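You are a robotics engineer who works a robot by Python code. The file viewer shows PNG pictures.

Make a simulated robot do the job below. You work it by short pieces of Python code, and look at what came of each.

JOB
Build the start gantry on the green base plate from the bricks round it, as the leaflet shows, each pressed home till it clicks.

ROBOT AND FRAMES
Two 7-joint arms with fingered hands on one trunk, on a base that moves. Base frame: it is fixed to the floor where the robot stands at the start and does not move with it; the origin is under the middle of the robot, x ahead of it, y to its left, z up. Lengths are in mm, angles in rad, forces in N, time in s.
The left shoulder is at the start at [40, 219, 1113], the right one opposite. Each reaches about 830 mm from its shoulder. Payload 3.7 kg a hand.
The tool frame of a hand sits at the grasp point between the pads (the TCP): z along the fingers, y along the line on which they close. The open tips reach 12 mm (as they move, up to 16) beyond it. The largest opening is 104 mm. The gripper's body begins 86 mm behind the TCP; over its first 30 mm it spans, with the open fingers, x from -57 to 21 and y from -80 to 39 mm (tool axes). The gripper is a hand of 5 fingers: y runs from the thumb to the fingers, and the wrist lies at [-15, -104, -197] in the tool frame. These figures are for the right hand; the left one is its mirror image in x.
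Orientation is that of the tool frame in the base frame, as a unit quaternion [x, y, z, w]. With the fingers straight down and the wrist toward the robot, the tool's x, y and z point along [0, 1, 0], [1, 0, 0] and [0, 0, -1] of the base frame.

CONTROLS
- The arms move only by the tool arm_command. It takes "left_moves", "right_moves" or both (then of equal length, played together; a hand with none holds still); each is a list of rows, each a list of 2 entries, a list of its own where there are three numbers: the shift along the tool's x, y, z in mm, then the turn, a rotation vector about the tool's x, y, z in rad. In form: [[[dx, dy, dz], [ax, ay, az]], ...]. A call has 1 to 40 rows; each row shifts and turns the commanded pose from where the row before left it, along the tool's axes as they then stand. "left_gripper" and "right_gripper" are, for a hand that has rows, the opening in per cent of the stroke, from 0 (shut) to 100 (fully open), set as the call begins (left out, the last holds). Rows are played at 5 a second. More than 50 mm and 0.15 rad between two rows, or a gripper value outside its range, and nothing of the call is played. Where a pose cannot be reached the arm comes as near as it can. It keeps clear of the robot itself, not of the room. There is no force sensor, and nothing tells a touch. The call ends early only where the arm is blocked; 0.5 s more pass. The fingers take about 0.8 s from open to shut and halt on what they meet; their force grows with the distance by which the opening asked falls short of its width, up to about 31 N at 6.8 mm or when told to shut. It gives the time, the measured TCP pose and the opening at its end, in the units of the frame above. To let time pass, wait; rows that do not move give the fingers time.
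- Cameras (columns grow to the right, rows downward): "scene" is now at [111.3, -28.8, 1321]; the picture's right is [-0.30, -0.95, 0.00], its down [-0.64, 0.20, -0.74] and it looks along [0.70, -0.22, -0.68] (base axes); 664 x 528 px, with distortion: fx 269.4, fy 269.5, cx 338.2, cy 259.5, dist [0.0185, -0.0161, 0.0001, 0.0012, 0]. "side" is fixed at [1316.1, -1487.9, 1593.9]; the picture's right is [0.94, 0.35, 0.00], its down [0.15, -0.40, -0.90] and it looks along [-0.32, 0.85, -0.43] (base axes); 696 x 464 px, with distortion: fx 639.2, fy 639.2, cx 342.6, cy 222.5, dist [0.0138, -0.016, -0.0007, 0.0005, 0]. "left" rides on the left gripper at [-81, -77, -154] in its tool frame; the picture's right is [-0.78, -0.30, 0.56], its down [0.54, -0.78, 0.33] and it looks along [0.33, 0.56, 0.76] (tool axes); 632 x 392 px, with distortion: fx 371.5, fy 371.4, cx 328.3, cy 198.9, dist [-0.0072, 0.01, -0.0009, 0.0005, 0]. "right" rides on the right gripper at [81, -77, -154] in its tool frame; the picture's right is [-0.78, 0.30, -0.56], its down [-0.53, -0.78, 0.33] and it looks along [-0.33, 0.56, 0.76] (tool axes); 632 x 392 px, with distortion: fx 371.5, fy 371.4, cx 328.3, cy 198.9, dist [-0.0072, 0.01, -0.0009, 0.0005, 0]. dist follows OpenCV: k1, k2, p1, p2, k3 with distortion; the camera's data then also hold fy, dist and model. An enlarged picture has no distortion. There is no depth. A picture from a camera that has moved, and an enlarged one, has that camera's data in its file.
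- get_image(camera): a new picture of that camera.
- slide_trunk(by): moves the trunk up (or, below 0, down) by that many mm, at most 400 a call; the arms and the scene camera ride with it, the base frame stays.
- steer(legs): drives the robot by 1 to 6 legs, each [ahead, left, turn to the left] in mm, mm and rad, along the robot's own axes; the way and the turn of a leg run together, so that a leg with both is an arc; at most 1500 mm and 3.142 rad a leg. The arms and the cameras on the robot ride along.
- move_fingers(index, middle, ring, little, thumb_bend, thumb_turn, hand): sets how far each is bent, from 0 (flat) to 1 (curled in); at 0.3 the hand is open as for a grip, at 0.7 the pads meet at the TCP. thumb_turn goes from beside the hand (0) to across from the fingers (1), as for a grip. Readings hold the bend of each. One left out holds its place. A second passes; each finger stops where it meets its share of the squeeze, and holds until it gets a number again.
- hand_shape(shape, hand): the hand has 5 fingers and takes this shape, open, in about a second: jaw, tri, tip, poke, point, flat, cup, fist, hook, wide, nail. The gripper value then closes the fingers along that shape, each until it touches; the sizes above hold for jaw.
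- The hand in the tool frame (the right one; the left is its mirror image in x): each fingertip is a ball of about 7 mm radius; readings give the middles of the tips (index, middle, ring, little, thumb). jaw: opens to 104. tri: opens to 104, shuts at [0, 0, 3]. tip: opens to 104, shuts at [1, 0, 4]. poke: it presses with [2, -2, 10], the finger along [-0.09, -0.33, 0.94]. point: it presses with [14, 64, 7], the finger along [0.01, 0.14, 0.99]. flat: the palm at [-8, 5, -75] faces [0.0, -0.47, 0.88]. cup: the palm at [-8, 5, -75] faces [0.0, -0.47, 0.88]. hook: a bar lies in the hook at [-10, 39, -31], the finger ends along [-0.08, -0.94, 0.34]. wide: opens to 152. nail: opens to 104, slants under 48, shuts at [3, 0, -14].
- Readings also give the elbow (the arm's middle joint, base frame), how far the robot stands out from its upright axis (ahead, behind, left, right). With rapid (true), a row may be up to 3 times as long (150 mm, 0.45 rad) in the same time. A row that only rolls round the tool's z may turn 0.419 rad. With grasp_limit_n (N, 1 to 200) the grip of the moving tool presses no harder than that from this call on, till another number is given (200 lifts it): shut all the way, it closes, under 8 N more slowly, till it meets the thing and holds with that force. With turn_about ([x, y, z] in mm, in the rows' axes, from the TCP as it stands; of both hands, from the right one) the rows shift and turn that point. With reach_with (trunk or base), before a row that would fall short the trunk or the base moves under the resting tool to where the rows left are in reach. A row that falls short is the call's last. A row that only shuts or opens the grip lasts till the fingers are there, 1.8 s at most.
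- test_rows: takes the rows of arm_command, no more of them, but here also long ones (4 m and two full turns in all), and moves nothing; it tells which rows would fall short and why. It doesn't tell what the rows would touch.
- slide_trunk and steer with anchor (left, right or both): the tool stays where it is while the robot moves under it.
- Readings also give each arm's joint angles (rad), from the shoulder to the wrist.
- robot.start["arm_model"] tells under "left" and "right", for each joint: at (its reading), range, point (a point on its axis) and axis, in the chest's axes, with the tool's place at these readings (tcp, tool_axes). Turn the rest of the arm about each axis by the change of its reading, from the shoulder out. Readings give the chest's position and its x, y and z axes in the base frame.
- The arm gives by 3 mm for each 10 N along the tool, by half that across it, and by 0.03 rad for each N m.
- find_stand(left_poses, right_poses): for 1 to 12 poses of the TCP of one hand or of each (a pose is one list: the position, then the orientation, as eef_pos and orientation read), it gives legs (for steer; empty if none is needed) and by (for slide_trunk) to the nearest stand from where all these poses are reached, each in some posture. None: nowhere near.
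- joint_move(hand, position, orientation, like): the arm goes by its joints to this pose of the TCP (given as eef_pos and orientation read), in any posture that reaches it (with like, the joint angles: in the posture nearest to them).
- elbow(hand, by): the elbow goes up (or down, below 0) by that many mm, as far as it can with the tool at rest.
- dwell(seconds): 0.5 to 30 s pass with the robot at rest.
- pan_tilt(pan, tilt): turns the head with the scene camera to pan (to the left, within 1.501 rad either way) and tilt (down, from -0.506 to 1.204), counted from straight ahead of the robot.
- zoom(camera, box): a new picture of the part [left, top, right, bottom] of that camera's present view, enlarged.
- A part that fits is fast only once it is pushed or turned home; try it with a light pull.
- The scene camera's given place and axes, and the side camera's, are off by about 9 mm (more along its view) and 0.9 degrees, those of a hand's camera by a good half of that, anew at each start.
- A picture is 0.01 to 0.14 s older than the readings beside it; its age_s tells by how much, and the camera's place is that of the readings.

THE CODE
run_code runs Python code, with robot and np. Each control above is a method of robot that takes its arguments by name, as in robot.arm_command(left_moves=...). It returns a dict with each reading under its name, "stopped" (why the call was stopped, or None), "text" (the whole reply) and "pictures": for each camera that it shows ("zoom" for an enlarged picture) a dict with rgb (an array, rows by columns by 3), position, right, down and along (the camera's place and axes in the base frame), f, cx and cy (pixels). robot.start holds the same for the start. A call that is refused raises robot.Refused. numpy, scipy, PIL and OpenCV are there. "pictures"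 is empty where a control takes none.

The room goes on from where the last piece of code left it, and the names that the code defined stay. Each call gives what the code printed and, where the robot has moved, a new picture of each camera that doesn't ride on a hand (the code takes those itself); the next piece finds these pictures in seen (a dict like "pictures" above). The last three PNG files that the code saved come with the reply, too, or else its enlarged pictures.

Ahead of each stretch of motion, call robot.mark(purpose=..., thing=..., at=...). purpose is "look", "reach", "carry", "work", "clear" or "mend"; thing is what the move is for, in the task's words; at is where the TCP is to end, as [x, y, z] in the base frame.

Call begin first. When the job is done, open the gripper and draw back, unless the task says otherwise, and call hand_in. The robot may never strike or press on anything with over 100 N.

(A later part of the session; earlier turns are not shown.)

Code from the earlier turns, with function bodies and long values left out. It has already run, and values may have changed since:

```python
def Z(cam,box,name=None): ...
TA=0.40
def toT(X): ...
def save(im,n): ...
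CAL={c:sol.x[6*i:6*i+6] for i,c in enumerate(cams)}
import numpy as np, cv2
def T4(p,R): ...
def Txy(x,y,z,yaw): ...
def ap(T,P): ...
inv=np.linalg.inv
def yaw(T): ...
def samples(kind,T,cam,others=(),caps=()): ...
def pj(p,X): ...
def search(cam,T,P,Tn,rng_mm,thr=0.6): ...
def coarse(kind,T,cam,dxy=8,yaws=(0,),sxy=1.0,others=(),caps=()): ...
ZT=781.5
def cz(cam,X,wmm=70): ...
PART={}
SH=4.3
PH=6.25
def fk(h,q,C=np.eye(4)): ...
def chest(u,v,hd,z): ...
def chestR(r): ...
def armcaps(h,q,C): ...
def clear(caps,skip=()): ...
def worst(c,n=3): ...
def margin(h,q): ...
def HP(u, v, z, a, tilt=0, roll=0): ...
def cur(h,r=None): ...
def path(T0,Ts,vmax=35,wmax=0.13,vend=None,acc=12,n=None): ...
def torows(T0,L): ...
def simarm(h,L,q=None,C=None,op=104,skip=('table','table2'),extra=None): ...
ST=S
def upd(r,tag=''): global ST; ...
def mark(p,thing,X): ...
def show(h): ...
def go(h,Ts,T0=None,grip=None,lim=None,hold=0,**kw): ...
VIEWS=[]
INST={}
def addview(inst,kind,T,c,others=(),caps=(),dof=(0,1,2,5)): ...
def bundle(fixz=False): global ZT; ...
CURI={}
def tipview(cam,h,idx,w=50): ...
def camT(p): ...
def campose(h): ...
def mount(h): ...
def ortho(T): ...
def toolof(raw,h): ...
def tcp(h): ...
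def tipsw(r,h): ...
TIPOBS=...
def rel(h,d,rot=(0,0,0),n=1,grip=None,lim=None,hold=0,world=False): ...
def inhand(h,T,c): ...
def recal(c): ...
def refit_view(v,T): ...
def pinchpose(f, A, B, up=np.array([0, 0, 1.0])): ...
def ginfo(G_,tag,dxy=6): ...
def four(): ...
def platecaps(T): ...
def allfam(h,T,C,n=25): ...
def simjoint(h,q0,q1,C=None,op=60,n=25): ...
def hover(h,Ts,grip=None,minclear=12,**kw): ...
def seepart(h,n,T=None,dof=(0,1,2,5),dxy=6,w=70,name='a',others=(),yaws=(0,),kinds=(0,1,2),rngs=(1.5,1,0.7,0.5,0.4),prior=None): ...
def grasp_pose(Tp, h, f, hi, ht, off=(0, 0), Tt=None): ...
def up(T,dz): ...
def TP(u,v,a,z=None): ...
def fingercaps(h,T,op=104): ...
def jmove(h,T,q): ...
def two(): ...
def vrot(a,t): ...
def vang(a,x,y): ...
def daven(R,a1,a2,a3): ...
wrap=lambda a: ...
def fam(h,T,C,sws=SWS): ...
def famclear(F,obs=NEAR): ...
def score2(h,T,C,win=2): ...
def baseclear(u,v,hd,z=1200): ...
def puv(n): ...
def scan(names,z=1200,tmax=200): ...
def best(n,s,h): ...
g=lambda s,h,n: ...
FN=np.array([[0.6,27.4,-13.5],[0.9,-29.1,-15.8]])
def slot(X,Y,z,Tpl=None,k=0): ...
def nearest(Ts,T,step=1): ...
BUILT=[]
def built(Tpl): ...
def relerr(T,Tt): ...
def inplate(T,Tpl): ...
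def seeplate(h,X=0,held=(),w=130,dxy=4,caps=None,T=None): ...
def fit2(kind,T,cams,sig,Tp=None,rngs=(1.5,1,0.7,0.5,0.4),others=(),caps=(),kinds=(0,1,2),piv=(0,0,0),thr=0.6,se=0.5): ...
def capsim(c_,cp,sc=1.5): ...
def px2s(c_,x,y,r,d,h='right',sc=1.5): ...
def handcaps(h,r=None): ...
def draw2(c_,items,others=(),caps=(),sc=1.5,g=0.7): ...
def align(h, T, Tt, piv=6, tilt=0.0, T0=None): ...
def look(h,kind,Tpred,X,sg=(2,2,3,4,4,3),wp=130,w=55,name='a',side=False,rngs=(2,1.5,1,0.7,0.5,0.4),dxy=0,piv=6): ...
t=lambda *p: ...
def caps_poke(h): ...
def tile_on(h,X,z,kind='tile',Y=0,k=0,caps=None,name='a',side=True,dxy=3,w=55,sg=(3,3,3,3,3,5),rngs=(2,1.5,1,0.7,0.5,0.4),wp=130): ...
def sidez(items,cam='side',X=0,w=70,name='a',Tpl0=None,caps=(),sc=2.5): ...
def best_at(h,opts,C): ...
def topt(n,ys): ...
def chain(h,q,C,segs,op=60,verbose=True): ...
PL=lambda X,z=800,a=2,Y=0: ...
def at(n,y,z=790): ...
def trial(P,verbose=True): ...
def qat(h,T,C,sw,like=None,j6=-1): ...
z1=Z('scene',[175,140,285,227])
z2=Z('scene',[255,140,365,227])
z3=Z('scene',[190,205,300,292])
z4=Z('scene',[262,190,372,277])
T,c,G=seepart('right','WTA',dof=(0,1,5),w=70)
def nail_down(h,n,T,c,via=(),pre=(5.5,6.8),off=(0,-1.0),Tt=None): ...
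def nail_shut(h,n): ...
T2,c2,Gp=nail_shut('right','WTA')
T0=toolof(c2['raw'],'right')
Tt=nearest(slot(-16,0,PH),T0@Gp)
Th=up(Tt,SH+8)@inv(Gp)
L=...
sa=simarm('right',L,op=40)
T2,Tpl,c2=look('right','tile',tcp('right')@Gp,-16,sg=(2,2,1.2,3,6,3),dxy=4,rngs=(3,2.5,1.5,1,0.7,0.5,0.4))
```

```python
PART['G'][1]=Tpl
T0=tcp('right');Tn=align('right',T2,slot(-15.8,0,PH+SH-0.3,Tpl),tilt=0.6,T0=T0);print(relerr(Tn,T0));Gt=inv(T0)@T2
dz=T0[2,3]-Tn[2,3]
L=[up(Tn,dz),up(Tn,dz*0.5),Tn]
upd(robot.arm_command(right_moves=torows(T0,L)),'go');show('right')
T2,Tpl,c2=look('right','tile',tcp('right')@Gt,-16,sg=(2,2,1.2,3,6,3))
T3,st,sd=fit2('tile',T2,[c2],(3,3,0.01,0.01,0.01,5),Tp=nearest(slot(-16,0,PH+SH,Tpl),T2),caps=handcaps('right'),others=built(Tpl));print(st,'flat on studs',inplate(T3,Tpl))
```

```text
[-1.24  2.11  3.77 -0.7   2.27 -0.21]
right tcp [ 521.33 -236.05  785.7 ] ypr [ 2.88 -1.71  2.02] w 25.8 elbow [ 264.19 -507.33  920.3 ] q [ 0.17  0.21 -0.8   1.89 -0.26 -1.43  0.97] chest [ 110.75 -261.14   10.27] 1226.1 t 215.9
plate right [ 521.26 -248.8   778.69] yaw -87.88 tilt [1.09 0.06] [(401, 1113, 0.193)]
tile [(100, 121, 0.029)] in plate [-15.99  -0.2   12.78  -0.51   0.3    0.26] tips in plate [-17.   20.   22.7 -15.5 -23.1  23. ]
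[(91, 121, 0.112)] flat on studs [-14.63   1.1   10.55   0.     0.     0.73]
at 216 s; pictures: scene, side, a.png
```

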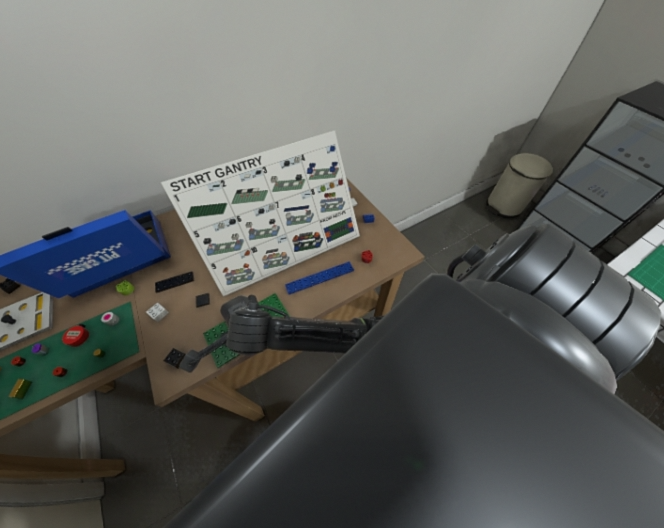

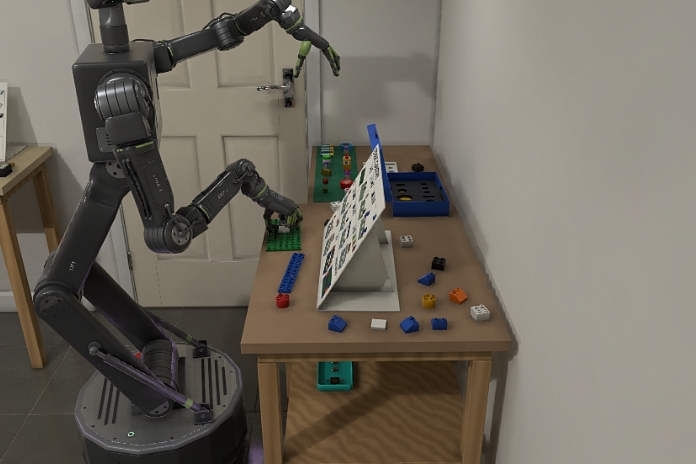

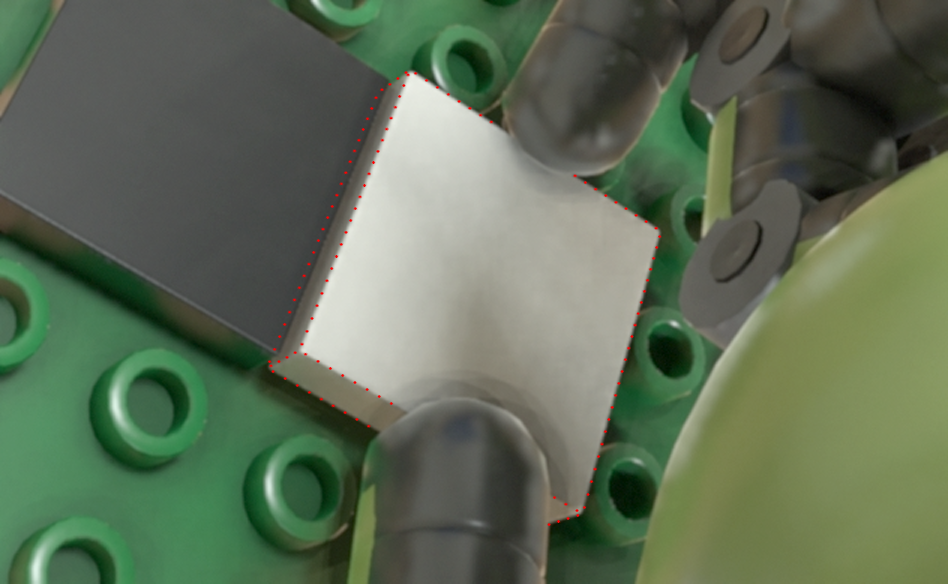

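```python
def seeplate(h,X=0,held=(),w=130,dxy=4,caps=None,T=None,cam=None,quiet=False):
    T0=PART['G'][1] if T is None else T;T0=Txy(T0[0,3],T0[1,3],ZT,yaw(T0));cp=handcaps(h) if caps is None else caps
    c1=cz(h,ap(T0,[X,0,8]),w) if cam is None else cam;best=None
    for dz in(0,1.5,-1.5):
        Tp=up(T0,dz);Tp,s=coarse('green',Tp,c1,max(dxy,4),(0,),sxy=0.7,others=list(held)+built(Tp),caps=cp)
        Tp,st,sd=fit2('green',Tp,[c1],(5,5,3,0.4,0.4,2),rngs=(1.5,1.2,1,0.7,0.5,0.5),others=list(held)+built(Tp),caps=cp,piv=(X,0,8))
        sc=st[0][0]/st[0][1]
        if best is None or sc>best[0]: best=(sc,Tp,st)
        if sc>0.5: break
    sc,Tpl,st=best
    if not quiet: print('plate',h,toT(Tpl[:3,3]),'yaw %.2f'%np.degrees(yaw(Tpl)-TA),'tilt',np.degrees(Tpl[2,:2]),st)
    return Tpl,c1
T2,Tpl,c2=look('right','tile',tcp('right')@Gt,-16,sg=(2,2,1.2,3,6,3),side=True)
T3,st,sd=fit2('tile',T2,[c2],(3,3,0.01,0.01,0.01,5),Tp=nearest(slot(-16,0,PH+SH,Tpl),T2),caps=handcaps('right'),others=built(Tpl));print(st,'flat on studs',inplate(T3,Tpl))
```

```text
plate right [ 521.7  -248.9   780.14] yaw -87.78 tilt [0.08 0.01] [(586, 1100, 0.111)]
tile [(95, 97, 0.021)] in plate [-16.48  -0.77  11.29  -0.58  -0.55   0.15] tips in plate [-17.4  19.6  21.  -16.1 -23.5  21.3]
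[(93, 95, 0.082)] flat on studs [-16.22  -0.32  10.55  -0.    -0.     0.41]
at 216 s; pictures: a.png
```

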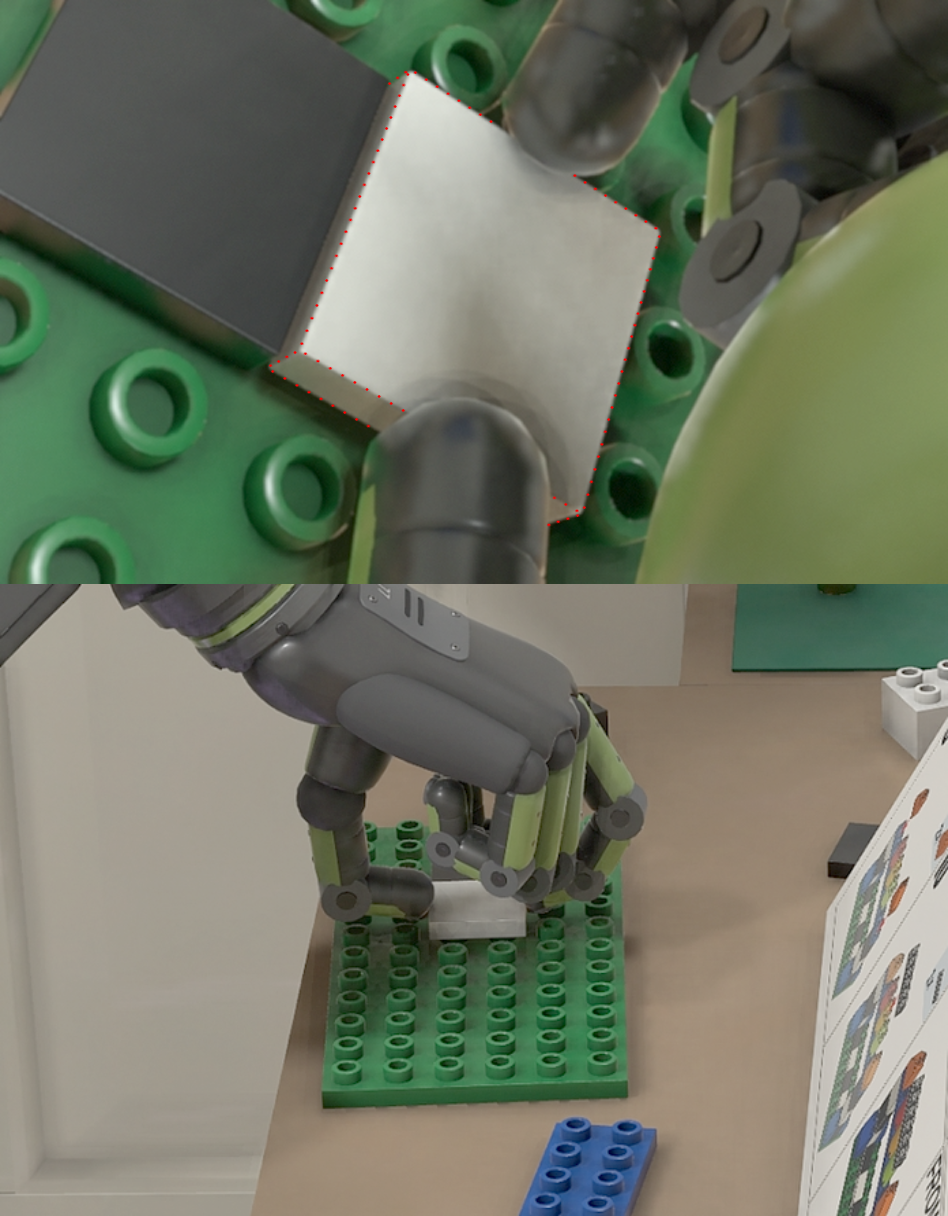

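```python
def rebase(c_,Tfrom,Tto):
    D=Tto@inv(Tfrom);q=dict(c_);q['position']=ap(D,c_['position'])
    for k in('right','down','along'): q[k]=D[:3,:3]@c_[k]
    return q
def bodymask(h):
    T=tcp(h);return [(a,b,r) for nm,a,b,r in fingercaps(h,T,max(ST[h+'_gripper_width'],20))]+[(ap(T,[0,-10,-90]),ap(T,[0,-70,-150]),48)]
def farview(cam,Tpl,held,caps=(),X=-10,w=70):
    c_=cz(cam,ap(Tpl,[X,0,12]),w);oth=lambda Tp:built(Tp)+[(k,Tp@inv(Tpl)@T) for k,T in held]
    Tp=Txy(Tpl[0,3],Tpl[1,3],ZT,yaw(Tpl));Tp,s=coarse('green',Tp,c_,8,(0,),others=oth(Tp),caps=caps)
    Tp,st,sd=fit2('green',Tp,[c_],(4,4,1,0.3,0.3,1),rngs=(2.5,2,1.5,1,0.8),others=oth(Tp),caps=caps);print(cam,'plate',st)
    return rebase(c_,Tp,Tpl)
def stereo(h,kind,T2,Tpl,c2,sg=(2,2,2,3,3,3),name='a',cams=('side',),extra=(),piv=6):
    bm=bodymask(h)+list(extra);cs=[c2]+[farview(cm,Tpl,[(kind,T2)],bm) for cm in cams];cps={0:handcaps(h)+list(extra)}
    for i in range(1,len(cs)): cps[i]=bm
    T3,st,sd=fit2(kind,T2,cs,sg,caps=cps,others=built(Tpl),piv=(0,0,piv),rngs=(1.5,1.2,1,0.7,0.6));print('stereo',st,inplate(T3,Tpl),'sd',sd[:3])
    if name:
        p=pj(cs[1],ap(T3,[0,0,5]))*4;im=draw2(cs[1],[(kind,T3)],others=built(Tpl),caps=bm,sc=4,g=0.6);x,y=int(max(p[0]-450,0)),int(max(p[1]-300,0));save(im[y:y+600,x:x+900],name)
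    return T3
T3=stereo('right','tile',T2,Tpl,c2)
```

```text
side plate [(1225, 1361, 0.111)]
stereo [(95, 97, 0.029), (41, 75, 0.247)] [-16.65  -0.97  11.61  -0.62  -0.35   0.16] sd [0.16 0.13 0.25]
at 216 s; pictures: a.png
```

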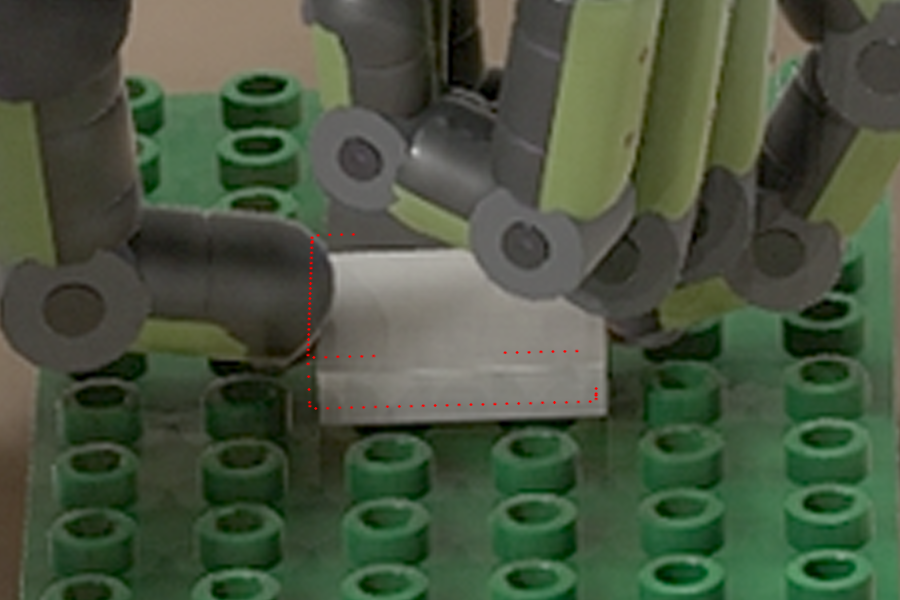

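```python
def stereo(h,kind,T2,Tpl,c2,sg=(2,2,2,3,3,3),name='a',cams=('side',),extra=(),piv=6,span=3):
    bm=bodymask(h)+list(extra);far=[farview(cm,Tpl,[(kind,T2)],bm) for cm in cams]
    d=ap(T2,[0,0,piv])-c2['position'];d/=np.linalg.norm(d);res=[];oth=built(Tpl)
    for s in np.arange(-span,span+.01,1.0):
        T=T2.copy();T[:3,3]+=d*s;Tq=T.copy();e=[]
        for it,rg in enumerate((0.9,0.8,0.8)):
            num=den=0;n_in=0
            for c_ in far:
                P,Tn,K=samples(kind,Tq,c_,oth,bm)
                if len(P)<3: continue
                q,n,wt,ppm=search(c_,Tq,P,Tn,rg,0.6);W=ap(Tq,P);e=((q-pj(c_,W))*n).sum(1);j=((pj(c_,W+d)-pj(c_,W))*n).sum(1);w=(wt>0)*wt/(1+(e/ppm/0.4)**2)
                num+=(w*e*j).sum();den+=(w*j*j).sum();n_in+=(wt*(abs(e)<0.6)*j*j).sum()
            Tq[:3,3]+=d*num/(den+1e-6)
        res.append((n_in,Tq))
    res.sort(key=lambda x:-x[0]);T3=res[0][1]
    print('stereo',inplate(T3,Tpl),[(round(n),round(float((T[:3,3]-T2[:3,3])@d),1)) for n,T in res])
    if name:
        ims=[]
        for c_ in far:
            p=pj(c_,ap(T3,[0,0,5]))*4;im=draw2(c_,[(kind,T3)],others=oth,caps=bm,sc=4,g=0.6);x,y=int(min(max(p[0]-450,0),im.shape[1]-900)),int(min(max(p[1]-300,0),im.shape[0]-600));ims.append(im[y:y+600,x:x+900])
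        save(np.vstack(ims),name)
    return T3
T3=stereo('right','tile',T2,Tpl,c2)
```

```text
side plate [(1222, 1361, 0.113)]
stereo [-15.85   0.     9.98  -0.58  -0.55   0.15] [(172, 1.6), (165, 1.7), (103, 2.9), (83, -0.7), (73, -0.5), (65, -2.3), (64, -2.9)]
at 216 s; pictures: a.png
```

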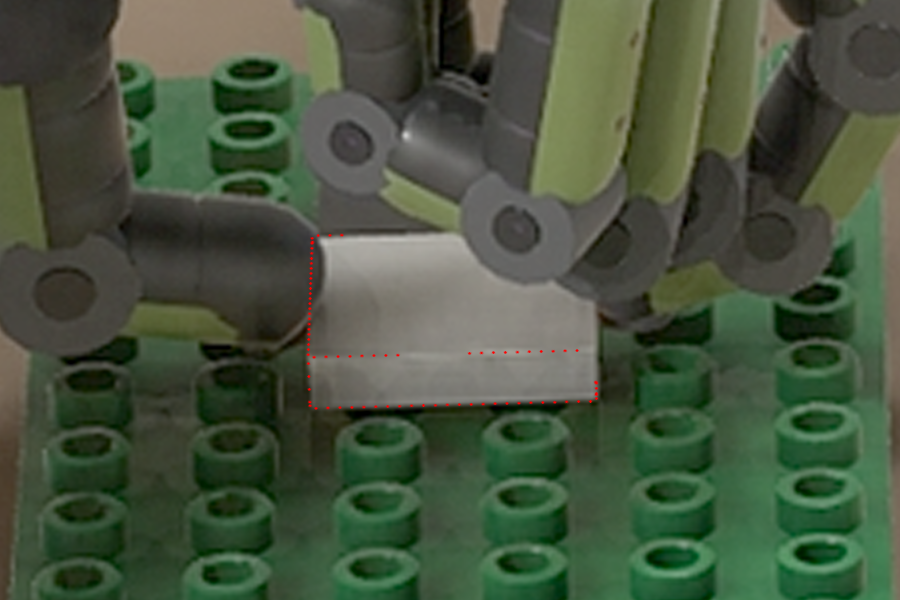

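```python
PART['G'][1]=Tpl
def release_to_poke(h,thing,X,ztop,Y=0,op=40,clear_=13,yawd=None,lift=14):
    T0=tcp(h);Tpl=PART['G'][1];s=1 if h=='right' else -1
    a=np.degrees(np.arctan2(T0[1,1],T0[0,1])-TA) if yawd is None else yawd
    R=HP(0,0,0,a)[:3,:3];Tn=T4(ap(Tpl,[X,Y,ztop+clear_])-R@[2.3*s,-0.6,9.5],R)
    mark('clear',thing,Tn[:3,3])
    L=path(T0,[up(T0,min(lift,0.6*(Tn[2,3]-T0[2,3]))),Tn],vmax=14,acc=7)
    upd(robot.arm_command(**{h+'_moves':[[[0,0,0],[0,0,0]]]+torows(T0,L),h+'_gripper':op,'grasp_limit_n':200}),'go')
    mark('reach',thing,up(Tn,-clear_)[:3,3])
    upd(robot.hand_shape(shape='poke',hand=h));show(h);print(ST[h+'_fingertips'][0])
release_to_poke('right','white tile',-16,16.4)
T3,Tpl,c2=tile_on('right',-16,10.2,side=False,name='b')
T4_=stereo('right','tile',T3,Tpl,c2)
```

```text
right tcp [ 521.  -235.8  815.8] ypr [ 2.91 -0.19  0.12] w 0.0 elbow [ 286.63 -505.09  931.4 ] q [ 0.26  0.22 -0.85  1.94 -0.2  -1.58  0.97] chest [ 112.41 -261.84   10.28] 1226.6 t 219.5
[2.5, 6.7, 5.9]
plate right [ 521.87 -249.25  779.63] yaw -87.77 tilt [ 0.07 -0.  ] [(711, 1191, 0.106)]
tile [(97, 106, 0.023)] in plate [-16.23  -0.37  10.48   0.21  -0.07   0.17] tips [-16.2   5.6  30.5 -23.8  -1.3  75.6] tcp [-13.61  -1.09  36.4 ]
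side plate [(1565, 1656, 0.109)]
stereo [-15.9   -0.     9.72   0.21  -0.07   0.17] [(302, 0.9), (301, 0.9), (137, 2.0), (82, -3.3), (80, -1.1), (68, -2.0), (59, 2.6)]
at 220 s; pictures: scene, side, b.png, a.png
```

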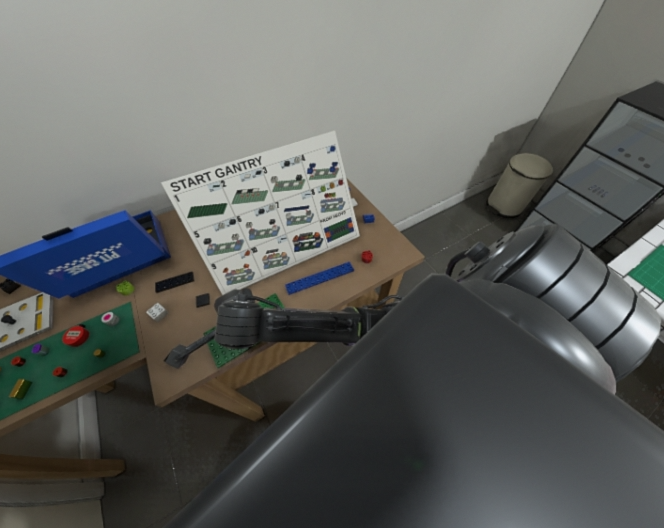

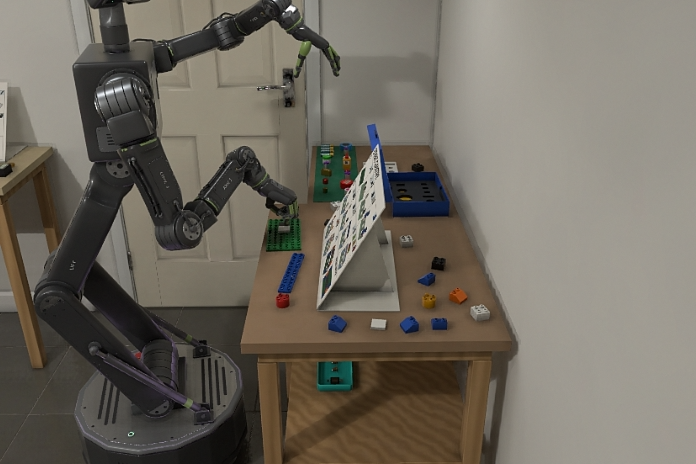

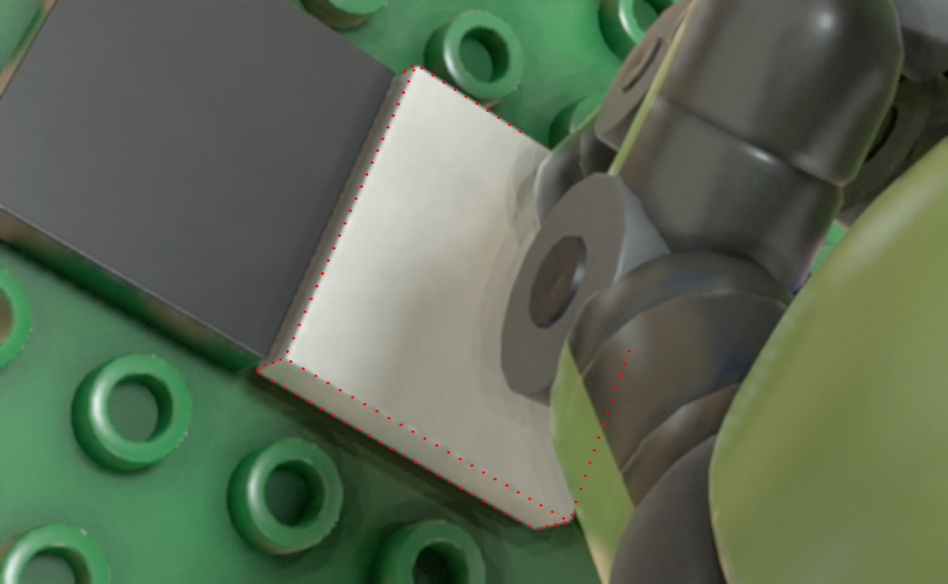

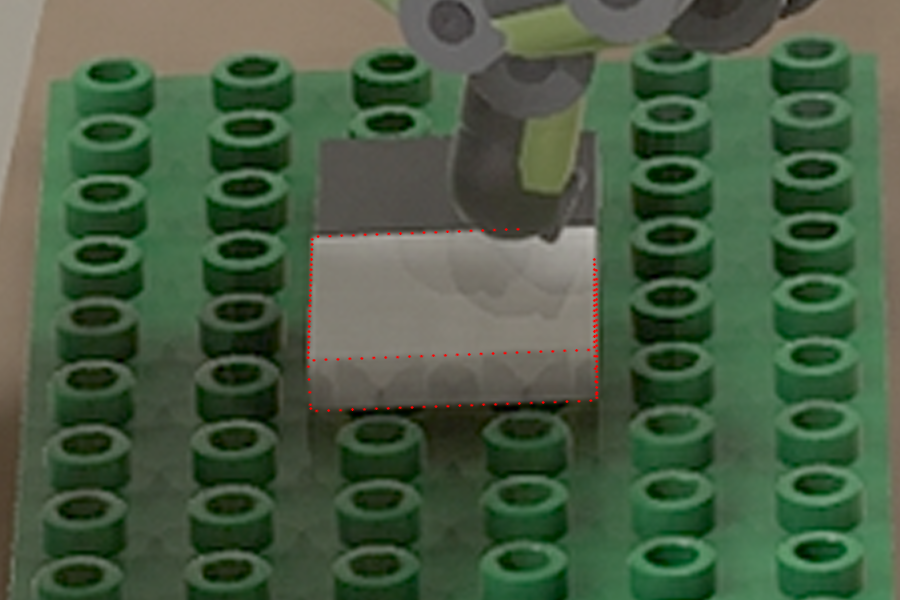

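```python
def poke_near(h,X,ztop,Y=0,gap=3,tip=(2.3,-0.6,9.3)):
    T0=tcp(h);Tpl=PART['G'][1];s=1 if h=='right' else -1;R=T0[:3,:3]
    Tn=T4(ap(Tpl,[X,Y,ztop+gap])-R@(np.array(tip)*[s,1,1]),R);go(h,[Tn],T0=T0,grip=0,vmax=8,acc=5);print(ST[h+'_fingertips'][0])
def poke_press(h,thing,X,ztop,zseat,Y=0,pre=12,lift=30,caps=None,Tpl=None):
    # from wherever the finger hovers: touch at ztop, then on to the seat plus a preload of pre mm (3 mm = 10 N)
    s=1 if h=='right' else -1
    if Tpl is None: Tpl,c1=seeplate(h,X,caps=caps_poke(h));PART['G'][1]=Tpl
    T0=tcp(h);R=T0[:3,:3];f=np.array(ST[h+'_fingertips'][0]);tip=f+[0,0,6.5];print('tip in plate',ap(inv(Tpl)@T0,tip))
    at_=lambda z,dy=0:T4(ap(Tpl,[X,Y,z])-R@(tip+[0,dy,0]),R)
    Tb=at_(zseat+1.3-pre,0.17*pre);mark('work',thing,at_(zseat)[:3,3])
    L=path(T0,[at_(ztop+0.5),Tb],vmax=4.5,acc=3)+[Tb]
    if lift: L+=path(Tb,[at_(zseat+2),at_(zseat+lift)],vmax=16,acc=6)
    upd(robot.arm_command(**{h+'_moves':torows(T0,L)}),'go');show(h)
poke_near('right',-16,16.2)
```

```text
[1.9, -0.2, 2.9]
at 220 s; pictures: scene, side
```

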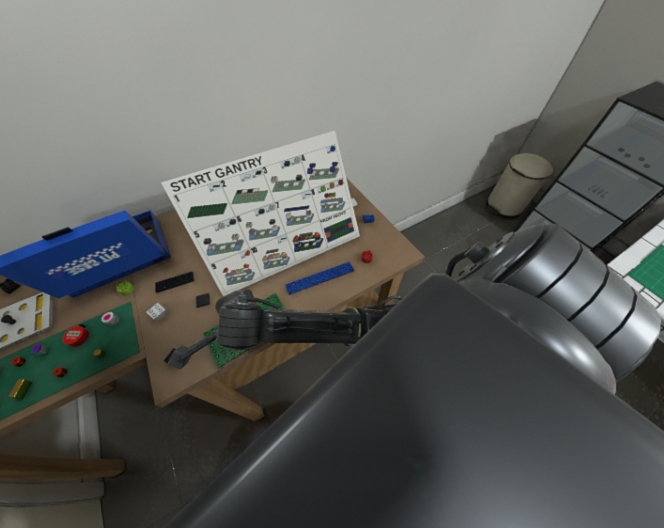

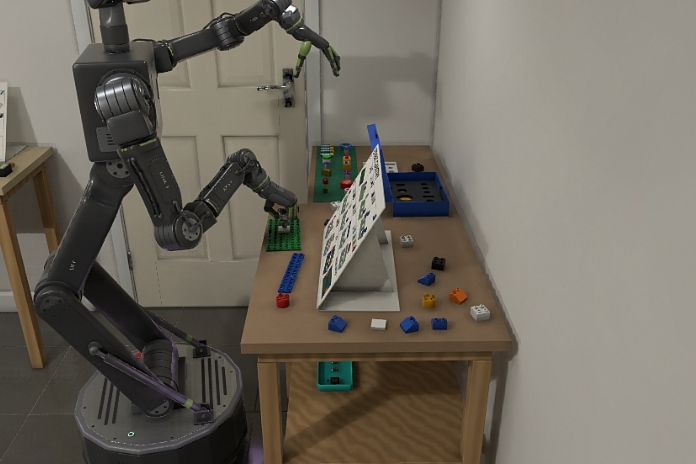

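```python
poke_press('right','white tile',-16,16.2,12.8,lift=35)
c_,Tp=sidez([('tile',Txy(-16,0,6.6,0))],X=-10,caps=bodymask('right'),sc=1.5)
```

```text
plate right [ 521.11 -248.17  780.56] yaw -87.73 tilt [ 0.04 -0.03] [(712, 1242, 0.11)]
tip in plate [-15.27  -0.52  19.81]
right tcp [ 522.56 -237.    835.3 ] ypr [ 3.07 -0.19  0.12] w 0.0 elbow [ 294.19 -504.16  928.9 ] q [ 0.28  0.2  -0.83  1.98 -0.19 -1.64  0.94] chest [ 112.63 -261.83   10.28] 1226.6 t 223.0
side plate [(1758, 1863, 0.119)] [ 524.78 -248.51  779.78]
   tile [(133, 157, 0.14)] [-16.     0.     6.53] 0.14306443769681887
at 223 s; pictures: scene, side, a.png
```

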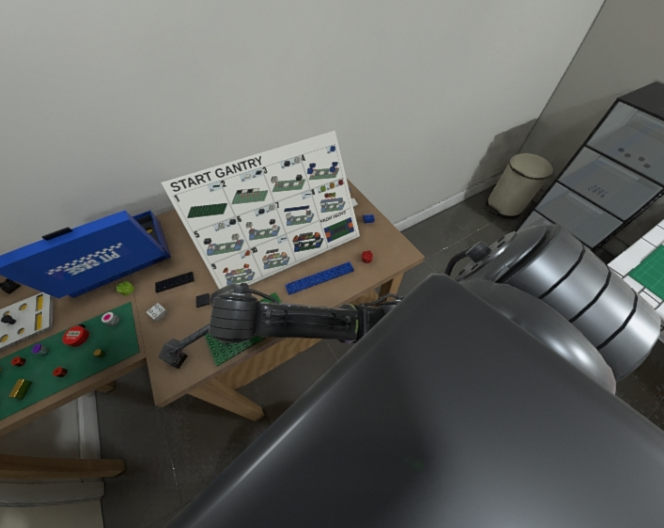

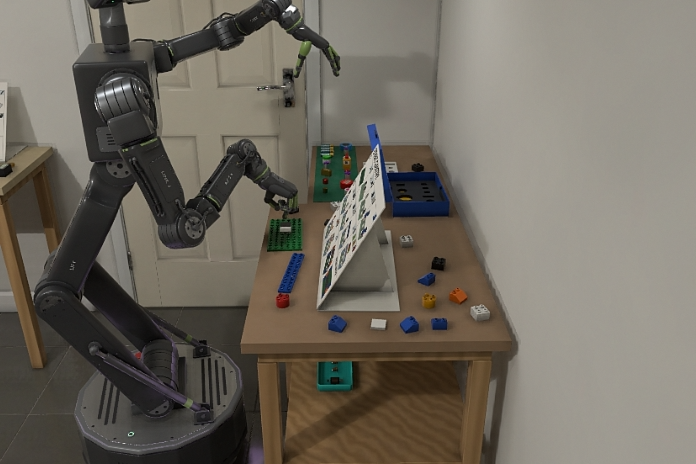

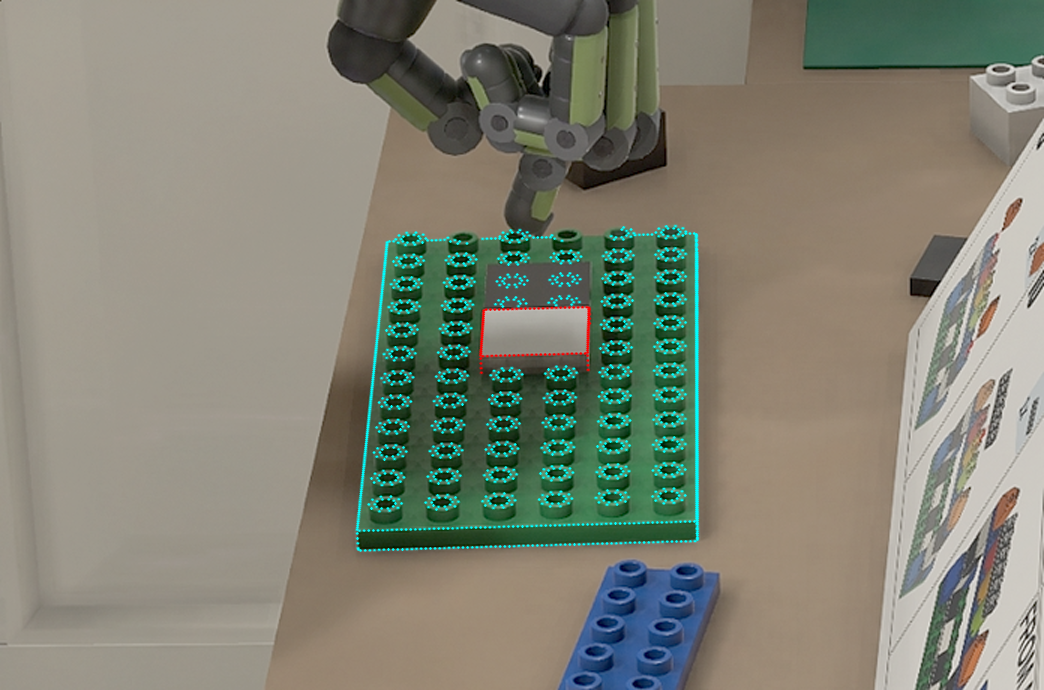

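```python
BUILT.append(('WTA',Txy(-16,0,6.4,0)))
Tpl,c1=seeplate('right',-16,caps=caps_poke('right'));PART['G'][1]=Tpl;PU,PV,_=puv('G')
_shape={}
def fcaps(h,T,op,shape):
    old=ST[h+'_shape'];ST[h+'_shape']=shape
    try: return fingercaps(h,T,op)
    finally: ST[h+'_shape']=old
SKIP=('table','table2','legFR','legBR','legFL','leg2a','leg2b','shelf')
def full(h,T,C,shape='tip',op=47,j6=-1,sws=range(-70,41,10)):
    out=[];cf=clear(fcaps(h,T,op,shape),skip=SKIP)
    for sw in sws:
        q=qat(h,T,C,sw,j6=j6)
        if q is None: return []
        if margin(h,q)<0.1: continue
        ca=clear(armcaps(h,q,C));out.append((sw,q,margin(h,q),worst(ca,1)[0],worst(cf,1)[0]))
    return out
def summ(o):
    if not o: return '-'
    b=max(o,key=lambda x:min(x[3][0],x[2]*200));ok=[x[0] for x in o if x[3][0]>=min(25,b[3][0]-5) and x[2]>0.2]
    return '%s sw %s f%s'%(b[3],(min(ok),max(ok)) if ok else None,b[4][:2])
JOBS={'WTB':(at('WTB',90,772),'nail'),'S1':(at('S1',90,795),'tip'),'S2':(at('S2',270,795),'tip'),'S3':(at('S3',-90,795),'tip'),'W2':(at('W2',0,795),'tip'),'O1':(at('O1',90,795),'tip'),'amber':(at('amber',0,795),'tip')}
for Q in[(150,-480,15),(200,-560,25),(215,-560,40),(190,-660,35),(190,-800,45)]:
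    C=chest(Q[0],Q[1],np.radians(Q[2]),1226);print(Q,baseclear(*Q,1226))
    for n,(T,sh) in JOBS.items(): print('   ',n,summ(full('right',T,C,sh)))
```

```text
plate right [ 525.74 -249.03  779.99] yaw -88.46 tilt [-0.   -0.03] [(702, 1279, 0.1)]
(150, -480, 15) 132
    WTB (44, 'table', 'palm') sw (-70, 20) f(65, 'supR')
    S1 (33, 'leaf', 'palm') sw (-70, 30) f(19, 'leaf')
    S2 -
    S3 (21, 'leaf', 'wr') sw (-70, 40) f(104, 'wall')
    W2 -
    O1 -
    amber -
(200, -560, 25) 51
    WTB (44, 'table', 'palm') sw (-70, 30) f(65, 'supR')
    S1 (33, 'leaf', 'palm') sw (-70, 30) f(19, 'leaf')
    S2 (67, 'table', 'palm') sw (-70, 30) f(97, 'supR')
    S3 (33, 'leaf', 'wr') sw (-10, 40) f(104, 'wall')
    W2 (20, 'wall', 'palm') sw (-70, 40) f(9, 'wall')
    O1 -
    amber (12, 'leaf', 'cam') sw (-70, 30) f(89, 'supR')
(215, -560, 40) 36
    WTB (44, 'table', 'palm') sw (-70, 30) f(65, 'supR')
    S1 (33, 'leaf', 'palm') sw (-70, -10) f(19, 'leaf')
    S2 (67, 'table', 'palm') sw (-60, 30) f(97, 'supR')
    S3 (33, 'leaf', 'wr') sw (-10, 30) f(104, 'wall')
    W2 (20, 'wall', 'palm') sw (-70, 40) f(9, 'wall')
    O1 (41, 'wall', 'palm') sw (-60, 40) f(35, 'wall')
    amber (12, 'leaf', 'cam') sw (-70, 30) f(89, 'supR')
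(190, -660, 35) 34
    WTB (44, 'table', 'palm') sw (-70, 30) f(65, 'supR')
    S1 (33, 'leaf', 'palm') sw (-70, 30) f(19, 'leaf')
    S2 (67, 'table', 'palm') sw (-70, 30) f(97, 'supR')
    S3 (33, 'leaf', 'wr') sw (-30, 40) f(104, 'wall')
    W2 (20, 'wall', 'palm') sw (-70, 40) f(9, 'wall')
    O1 (41, 'leaf', 'fore') sw (-70, 30) f(35, 'wall')
    amber (12, 'leaf', 'cam') sw (-70, 30) f(89, 'supR')
(190, -800, 45) 46
    WTB (44, 'table', 'palm') sw (-70, 40) f(65, 'supR')
    S1 (33, 'leaf', 'palm') sw (-70, 30) f(19, 'leaf')
    S2 (67, 'table', 'palm') sw (-70, 30) f(97, 'supR')
    S3 (33, 'leaf', 'wr') sw (-50, 40) f(104, 'wall')
    W2 (20, 'wall', 'palm') sw (-70, 40) f(9, 'wall')
    O1 -
    amber (12, 'leaf', 'cam') sw (-70, 40) f(89, 'supR')
at 223 s; pictures: 973_zoom.png
```

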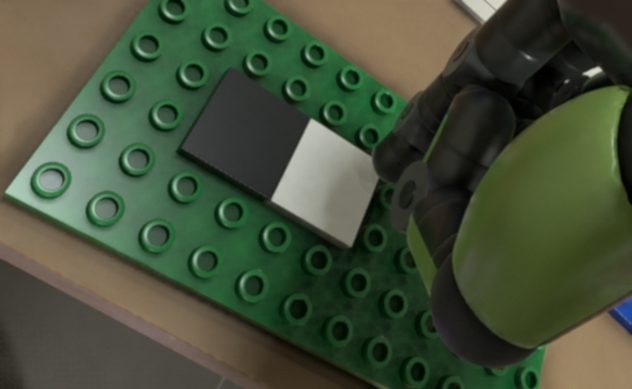

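```python
C=chestR(ST);ql=np.array(ST['left_joint angles']);print(toT(cur('left')[:3,3]),ql)
TgB=grasp_pose(PART['BTB'][1],'left',FN*[-1,1,1],5.5,6.8,Tt=HP(0,0,0,-14));print(toT(TgB[:3,3]))
def armdist(ql,qr,C,opl=104,opr=104):
    A=armcaps('left',ql,C)+fingercaps('left',fk('left',ql,C)[0],opl);B=armcaps('right',qr,C)+fingercaps('right',fk('right',qr,C)[0],opr)
    t=np.linspace(0,1,6)[:,None];f=lambda X:(np.vstack([a+t*(b-a) for n,a,b,r in X]),np.repeat([r for n,a,b,r in X],6))
    (Pa,ra),(Pb,rb)=f(A),f(B);return round((np.linalg.norm(Pa[:,None]-Pb[None],axis=2)-ra[:,None]-rb[None]).min())
qr=np.array(ST['right_joint angles'])
for Ti in[HP(560,20,960,-14),HP(520,60,1000,-14)]:
  for sw in(-40,-20):
    q1=qat('left',Ti,C,sw);print(q1.round(2),simjoint('left',ql,q1,op=104),min(armdist(ql+t*(q1-ql),qr,C) for t in np.linspace(0,1,15)))
    q=chain('left',q1,C,[('BTB',[HP(640,-150,870,-14),up(TgB,45),TgB]),('plate',[up(TgB,45),HP(600,-190,825,-5),PL(16,825),PL(16,785)]),('W1',[PL(16,840),at('W1',0,830),at('W1',0)]),('pL',[at('W1',0,840),PL(-80,840),PL(-80)]),('K1',[PL(-80,840),at('K1',0,840),at('K1',0)]),('pR',[at('K1',0,840),PL(80,840),PL(80)])])
```

```text
[ 621.74  -31.18 1192.5 ] [ 1.73  0.61 -1.25  1.68 -1.96  1.64 -2.15]
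[ 656.48 -174.61  771.6 ]
[ 0.61  0.72 -0.52  1.97  0.81 -1.42  0.28] {'dev': 242, 'lo': array([ 560., -228.,  960.]), 'hi': array([ 717.,   44., 1391.]), 'worst': [(88, 'lid', 'fing', 22), (100, 'clutter', 'fing', 24)]} 114
BTB      11 [ 0.65  0.12 -0.9   1.21  0.32 -0.95  0.4 ] err 0.0 mg 0.52 sw -52 [(26, 'leaf', 'fing', 8), (72, 'lid', 'fing', 7)]
plate    9 [ 0.39  0.02 -1.06  1.62 -0.17 -1.4   0.94] err 0.1 mg 0.41 sw -66 [(23, 'leaf', 'fing', 2), (77, 'lid', 'fing', 1)]
W1       11 [ 0.65  0.1  -0.72  1.19 -0.01 -1.21  0.89] err 0.0 mg 0.41 sw -59 [(4, 'clutter', 'fing', 8), (39, 'leaf', 'fing', 0)]
pL       10 [ 0.35  0.25 -0.91  1.83 -0.04 -1.39  0.81] err 0.0 mg 0.51 sw -60 [(4, 'clutter', 'fing', 0), (61, 'leg2a', 'fing', 0)]
K1       10 [ 0.3   0.21 -0.76  1.76 -0.24 -1.58  1.15] err 0.0 mg 0.29 sw -65 [(32, 'legFL', 'fing', 9), (37, 'clutter', 'fing', 8)]
pR       11 [ 0.42 -0.15 -1.11  1.49 -0.22 -1.45  0.99] err 0.0 mg 0.23 sw -70 [(37, 'clutter', 'fing', 0), (37, 'leaf', 'fing', 10)]
[ 0.88  0.93 -0.94  1.97  0.94 -1.19  0.48] {'dev': 212, 'lo': array([ 560., -212.,  960.]), 'hi': array([ 710.,   27., 1346.]), 'worst': [(91, 'lid', 'fing', 22), (100, 'clutter', 'fing', 24)]} 114
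BTB      11 [ 0.81  0.21 -1.2   1.21  0.45 -0.88  0.63] err 0.0 mg 0.55 sw -33 [(26, 'leaf', 'fing', 8), (72, 'lid', 'fing', 7)]
plate    9 [ 0.61  0.11 -1.32  1.62  0.02 -1.42  1.2 ] err 0.1 mg 0.49 sw -47 [(23, 'leaf', 'fing', 2), (77, 'lid', 'fing', 1)]
W1       11 [ 0.79  0.22 -1.04  1.19  0.19 -1.19  1.11] err 0.0 mg 0.45 sw -39 [(4, 'clutter', 'fing', 8), (39, 'leaf', 'fing', 0)]
pL       10 [ 0.59  0.37 -1.21  1.83  0.11 -1.38  1.1 ] err 0.0 mg 0.53 sw -41 [(4, 'clutter', 'fing', 0), (61, 'leg2a', 'fing', 0)]
K1       10 [ 0.52  0.38 -1.07  1.76 -0.01 -1.61  1.44] err 0.0 mg 0.27 sw -44 [(32, 'legFL', 'fing', 9), (37, 'clutter', 'fing', 8)]
pR       11 [ 0.64 -0.08 -1.35  1.49 -0.   -1.48  1.23] err 0.0 mg 0.26 sw -50 [(37, 'clutter', 'fing', 0), (37, 'leaf', 'fing', 10)]
[ 0.53  0.83 -0.32  2.08  0.96 -1.51  0.24] {'dev': 249, 'lo': array([ 520., -216., 1000.]), 'hi': array([ 689.,   89., 1421.]), 'worst': [(137, 'lid', 'fing', 22), (143, 'clutter', 'fing', 24)]} 163
BTB      13 [ 0.64  0.11 -0.87  1.21  0.3  -0.96  0.38] err 0.0 mg 0.43 sw -54 [(26, 'leaf', 'fing', 10), (72, 'lid', 'fing', 9)]
plate    9 [ 0.37  0.01 -1.03  1.62 -0.19 -1.4   0.92] err 0.1 mg 0.4 sw -68 [(23, 'leaf', 'fing', 2), (77, 'lid', 'fing', 1)]
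W1       11 [ 0.64  0.09 -0.7   1.19 -0.03 -1.21  0.87] err 0.0 mg 0.4 sw -61 [(4, 'clutter', 'fing', 8), (39, 'leaf', 'fing', 0)]
pL       10 [ 0.33  0.23 -0.88  1.83 -0.05 -1.39  0.79] err 0.0 mg 0.5 sw -62 [(4, 'clutter', 'fing', 0), (61, 'leg2a', 'fing', 0)]
K1       10 [ 0.28  0.19 -0.73  1.76 -0.26 -1.57  1.13] err 0.0 mg 0.3 sw -67 [(32, 'legFL', 'fing', 9), (37, 'clutter', 'fing', 8)]
pR       11 [ 0.4  -0.16 -1.09  1.49 -0.24 -1.44  0.97] err 0.0 mg 0.22 sw -72 [(37, 'clutter', 'fing', 0), (37, 'leaf', 'fing', 10)]
[ 0.79  1.09 -0.72  2.08  1.08 -1.24  0.4 ] {'dev': 212, 'lo': array([ 520., -198., 1000.]), 'hi': array([ 684.,   73., 1376.]), 'worst': [(140, 'lid', 'fing', 22), (143, 'clutter', 'fing', 24)]} 164
BTB      13 [ 0.77  0.19 -1.13  1.21  0.42 -0.9   0.58] err 0.0 mg 0.43 sw -38 [(26, 'leaf', 'fing', 10), (72, 'lid', 'fing', 9)]
plate    9 [ 0.55  0.09 -1.25  1.62 -0.03 -1.42  1.14] err 0.1 mg 0.49 sw -51 [(23, 'leaf', 'fing', 2), (77, 'lid', 'fing', 1)]
W1       11 [ 0.75  0.2  -0.96  1.19  0.15 -1.2   1.05] err 0.0 mg 0.44 sw -44 [(4, 'clutter', 'fing', 8), (39, 'leaf', 'fing', 0)]
pL       10 [ 0.53  0.35 -1.13  1.83  0.08 -1.38  1.03] err 0.0 mg 0.52 sw -45 [(4, 'clutter', 'fing', 0), (61, 'leg2a', 'fing', 0)]
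K1       10 [ 0.46  0.34 -0.99  1.76 -0.06 -1.61  1.37] err 0.0 mg 0.27 sw -49 [(32, 'legFL', 'fing', 9), (37, 'clutter', 'fing', 8)]
pR       11 [ 0.58 -0.09 -1.29  1.49 -0.06 -1.48  1.17] err 0.0 mg 0.26 sw -55 [(37, 'clutter', 'fing', 0), (37, 'leaf', 'fing', 10)]
at 223 s; pictures: none, as the robot has not moved
```

```python
for Ti in[HP(590,-30,960,-14),HP(600,-50,930,-14)]:
  for sw in(-20,-10,0):
    q1=qat('left',Ti,C,sw);print(q1.round(2),simjoint('left',ql,q1,op=104),min(armdist(ql+t*(q1-ql),qr,C) for t in np.linspace(0,1,15)))
```

```text
[ 1.02  0.78 -1.09  1.89  0.88 -1.21  0.59] {'dev': 229, 'lo': array([ 579., -231.,  960.]), 'hi': array([ 727.,  -26., 1344.]), 'worst': [(70, 'lid', 'fing', 22), (107, 'clutter', 'fing', 24)]} 95
[ 1.2   0.82 -1.33  1.89  0.93 -1.09  0.69] {'dev': 221, 'lo': array([ 577., -229.,  960.]), 'hi': array([ 720.,  -30., 1321.]), 'worst': [(72, 'lid', 'fing', 22), (107, 'clutter', 'fing', 24)]} 95
[ 1.4   0.84 -1.59  1.89  0.98 -0.97  0.79] {'dev': 216, 'lo': array([ 574., -230.,  960.]), 'hi': array([ 711.,  -30., 1297.]), 'worst': [(75, 'lid', 'fing', 22), (107, 'clutter', 'fing', 24)]} 95
[ 1.    0.71 -1.14  1.82  0.8  -1.16  0.62] {'dev': 227, 'lo': array([ 583., -237.,  930.]), 'hi': array([ 735.,  -31., 1321.]), 'worst': [(48, 'lid', 'fing', 22), (87, 'clutter', 'fing', 24)]} 71
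[ 1.17  0.75 -1.37  1.82  0.85 -1.06  0.73] {'dev': 220, 'lo': array([ 582., -235.,  930.]), 'hi': array([ 727.,  -31., 1298.]), 'worst': [(51, 'lid', 'fing', 22), (87, 'clutter', 'fing', 24)]} 71
[ 1.35  0.76 -1.61  1.82  0.9  -0.95  0.84] {'dev': 216, 'lo': array([ 579., -237.,  930.]), 'hi': array([ 717.,  -31., 1275.]), 'worst': [(54, 'lid', 'fing', 22), (87, 'clutter', 'fing', 24)]} 70
at 223 s; pictures: none, as the robot has not moved
```

```python
Ti=HP(535,30,1000,-14);q1=qat('left',Ti,C,-8);print(q1,simjoint('left',ql,q1,op=104))
mark('reach','black tile',TgB[:3,3])
try:
    jmove('left',Ti,q1);show('left')
    upd(robot.hand_shape(shape='nail',hand='left'));print(ST['left_fingertips'])
except robot.Refused as e: print('refused',e)
```

```text
[ 1.21  1.1  -1.24  2.07  1.09 -1.1   0.59] {'dev': 209, 'lo': array([ 535., -204., 1000.]), 'hi': array([ 683.,   31., 1345.]), 'worst': [(133, 'lid', 'fing', 22), (141, 'clutter', 'fing', 24)]}
left tcp [ 534.97   30.15 1000.7 ] ypr [-13.84   0.09  -0.07] w 103.7 elbow [ 209.53  255.47 1170.  ] q [ 1.15  1.09 -1.17  2.07  1.08 -1.12  0.58] chest [ 111.05 -260.18   10.28] 1229.5 t 228.1
[[-0.2, 57.8, 3.0], [8.9, -2.9, -43.2], [25.4, -7.1, -50.4], [37.8, -7.8, -56.1], [-0.2, -59.4, 2.0]]
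at 229 s; pictures: scene, side
```

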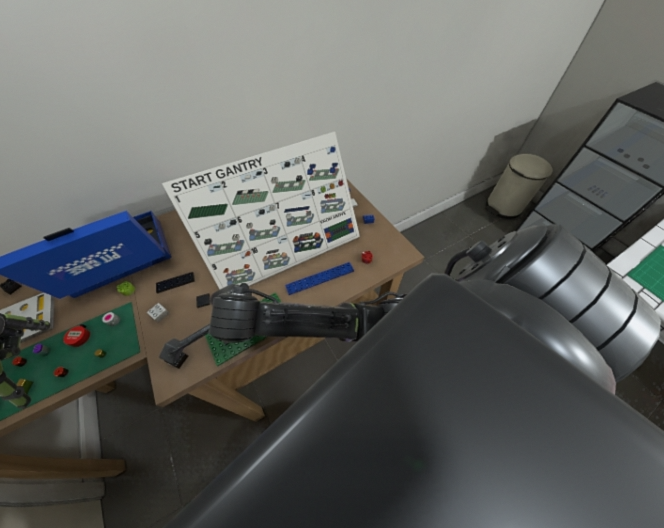

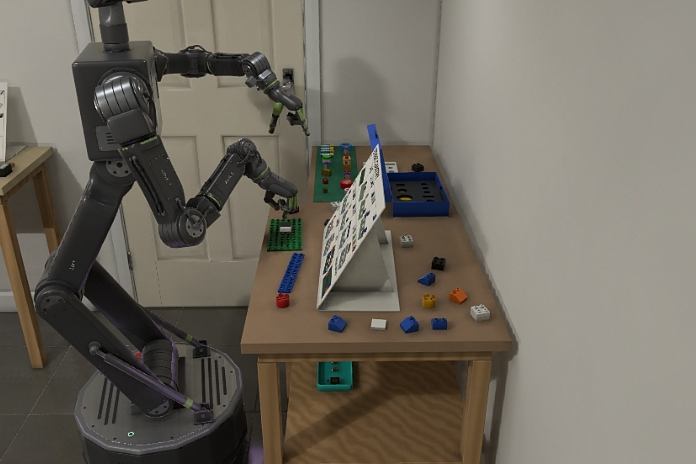

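```python
print(CAL,CURI,len(VIEWS),[(v['cam'],v['inst']) for v in VIEWS if v['cam']=='left'],[(t.keys() if isinstance(t,dict) else t[:1]) for t in TIPOBS],list(INST))
p=robot.get_image(camera='left')['pictures']['left'];save(p['rgb'],'a')
print(toT(tcp('left')[:3,3]),toT(cur('left')[:3,3]))
```

```text
{'scene': array([ 0.87,  8.35,  0.21,  0.01, -0.01, -0.  ]), 'side': array([  5.24,  -1.84, -10.25,  -0.  ,  -0.01,  -0.  ]), 'left': array([-3.34,  5.22,  0.98, -0.  ,  0.  ,  0.  ]), 'right': array([ 0.77,  4.14,  0.31, -0.01,  0.  , -0.  ])} {'BTA': 'BTA3', 'B12': 'B122', 'G': 'Gfloor', 'W1': 'W1b'} 60 [('left', 'W1'), ('left', 'K1'), ('left', 'BTA'), ('left', 'BTB'), ('left', 'lime'), ('left', 'K6')] [('scene',), ('scene',), ('scene',), ('scene',), ('scene',), ('scene',), ('scene',), ('side',), ('side',), ('side',), ('side',), ('left',), ('left',), ('right',), ('right',), ('right',), ('right',), ('right',), ('scene',), ('scene',), ('side',), ('scene',), ('side',), ('side',)] ['W1', 'K1', 'BTA', 'BTB', 'lime', 'red', 'WTA', 'K3', 'WTB', 'W3', 'K2', 'W2', 'S1', 'S2', 'S3', 'S4', 'amber', 'O1', 'O2', 'G', 'B12', 'K6', 'BTA2']
[535.26  30.01 999.47] [ 534.89   29.97 1000.9 ]
at 229 s; pictures: a.png
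```

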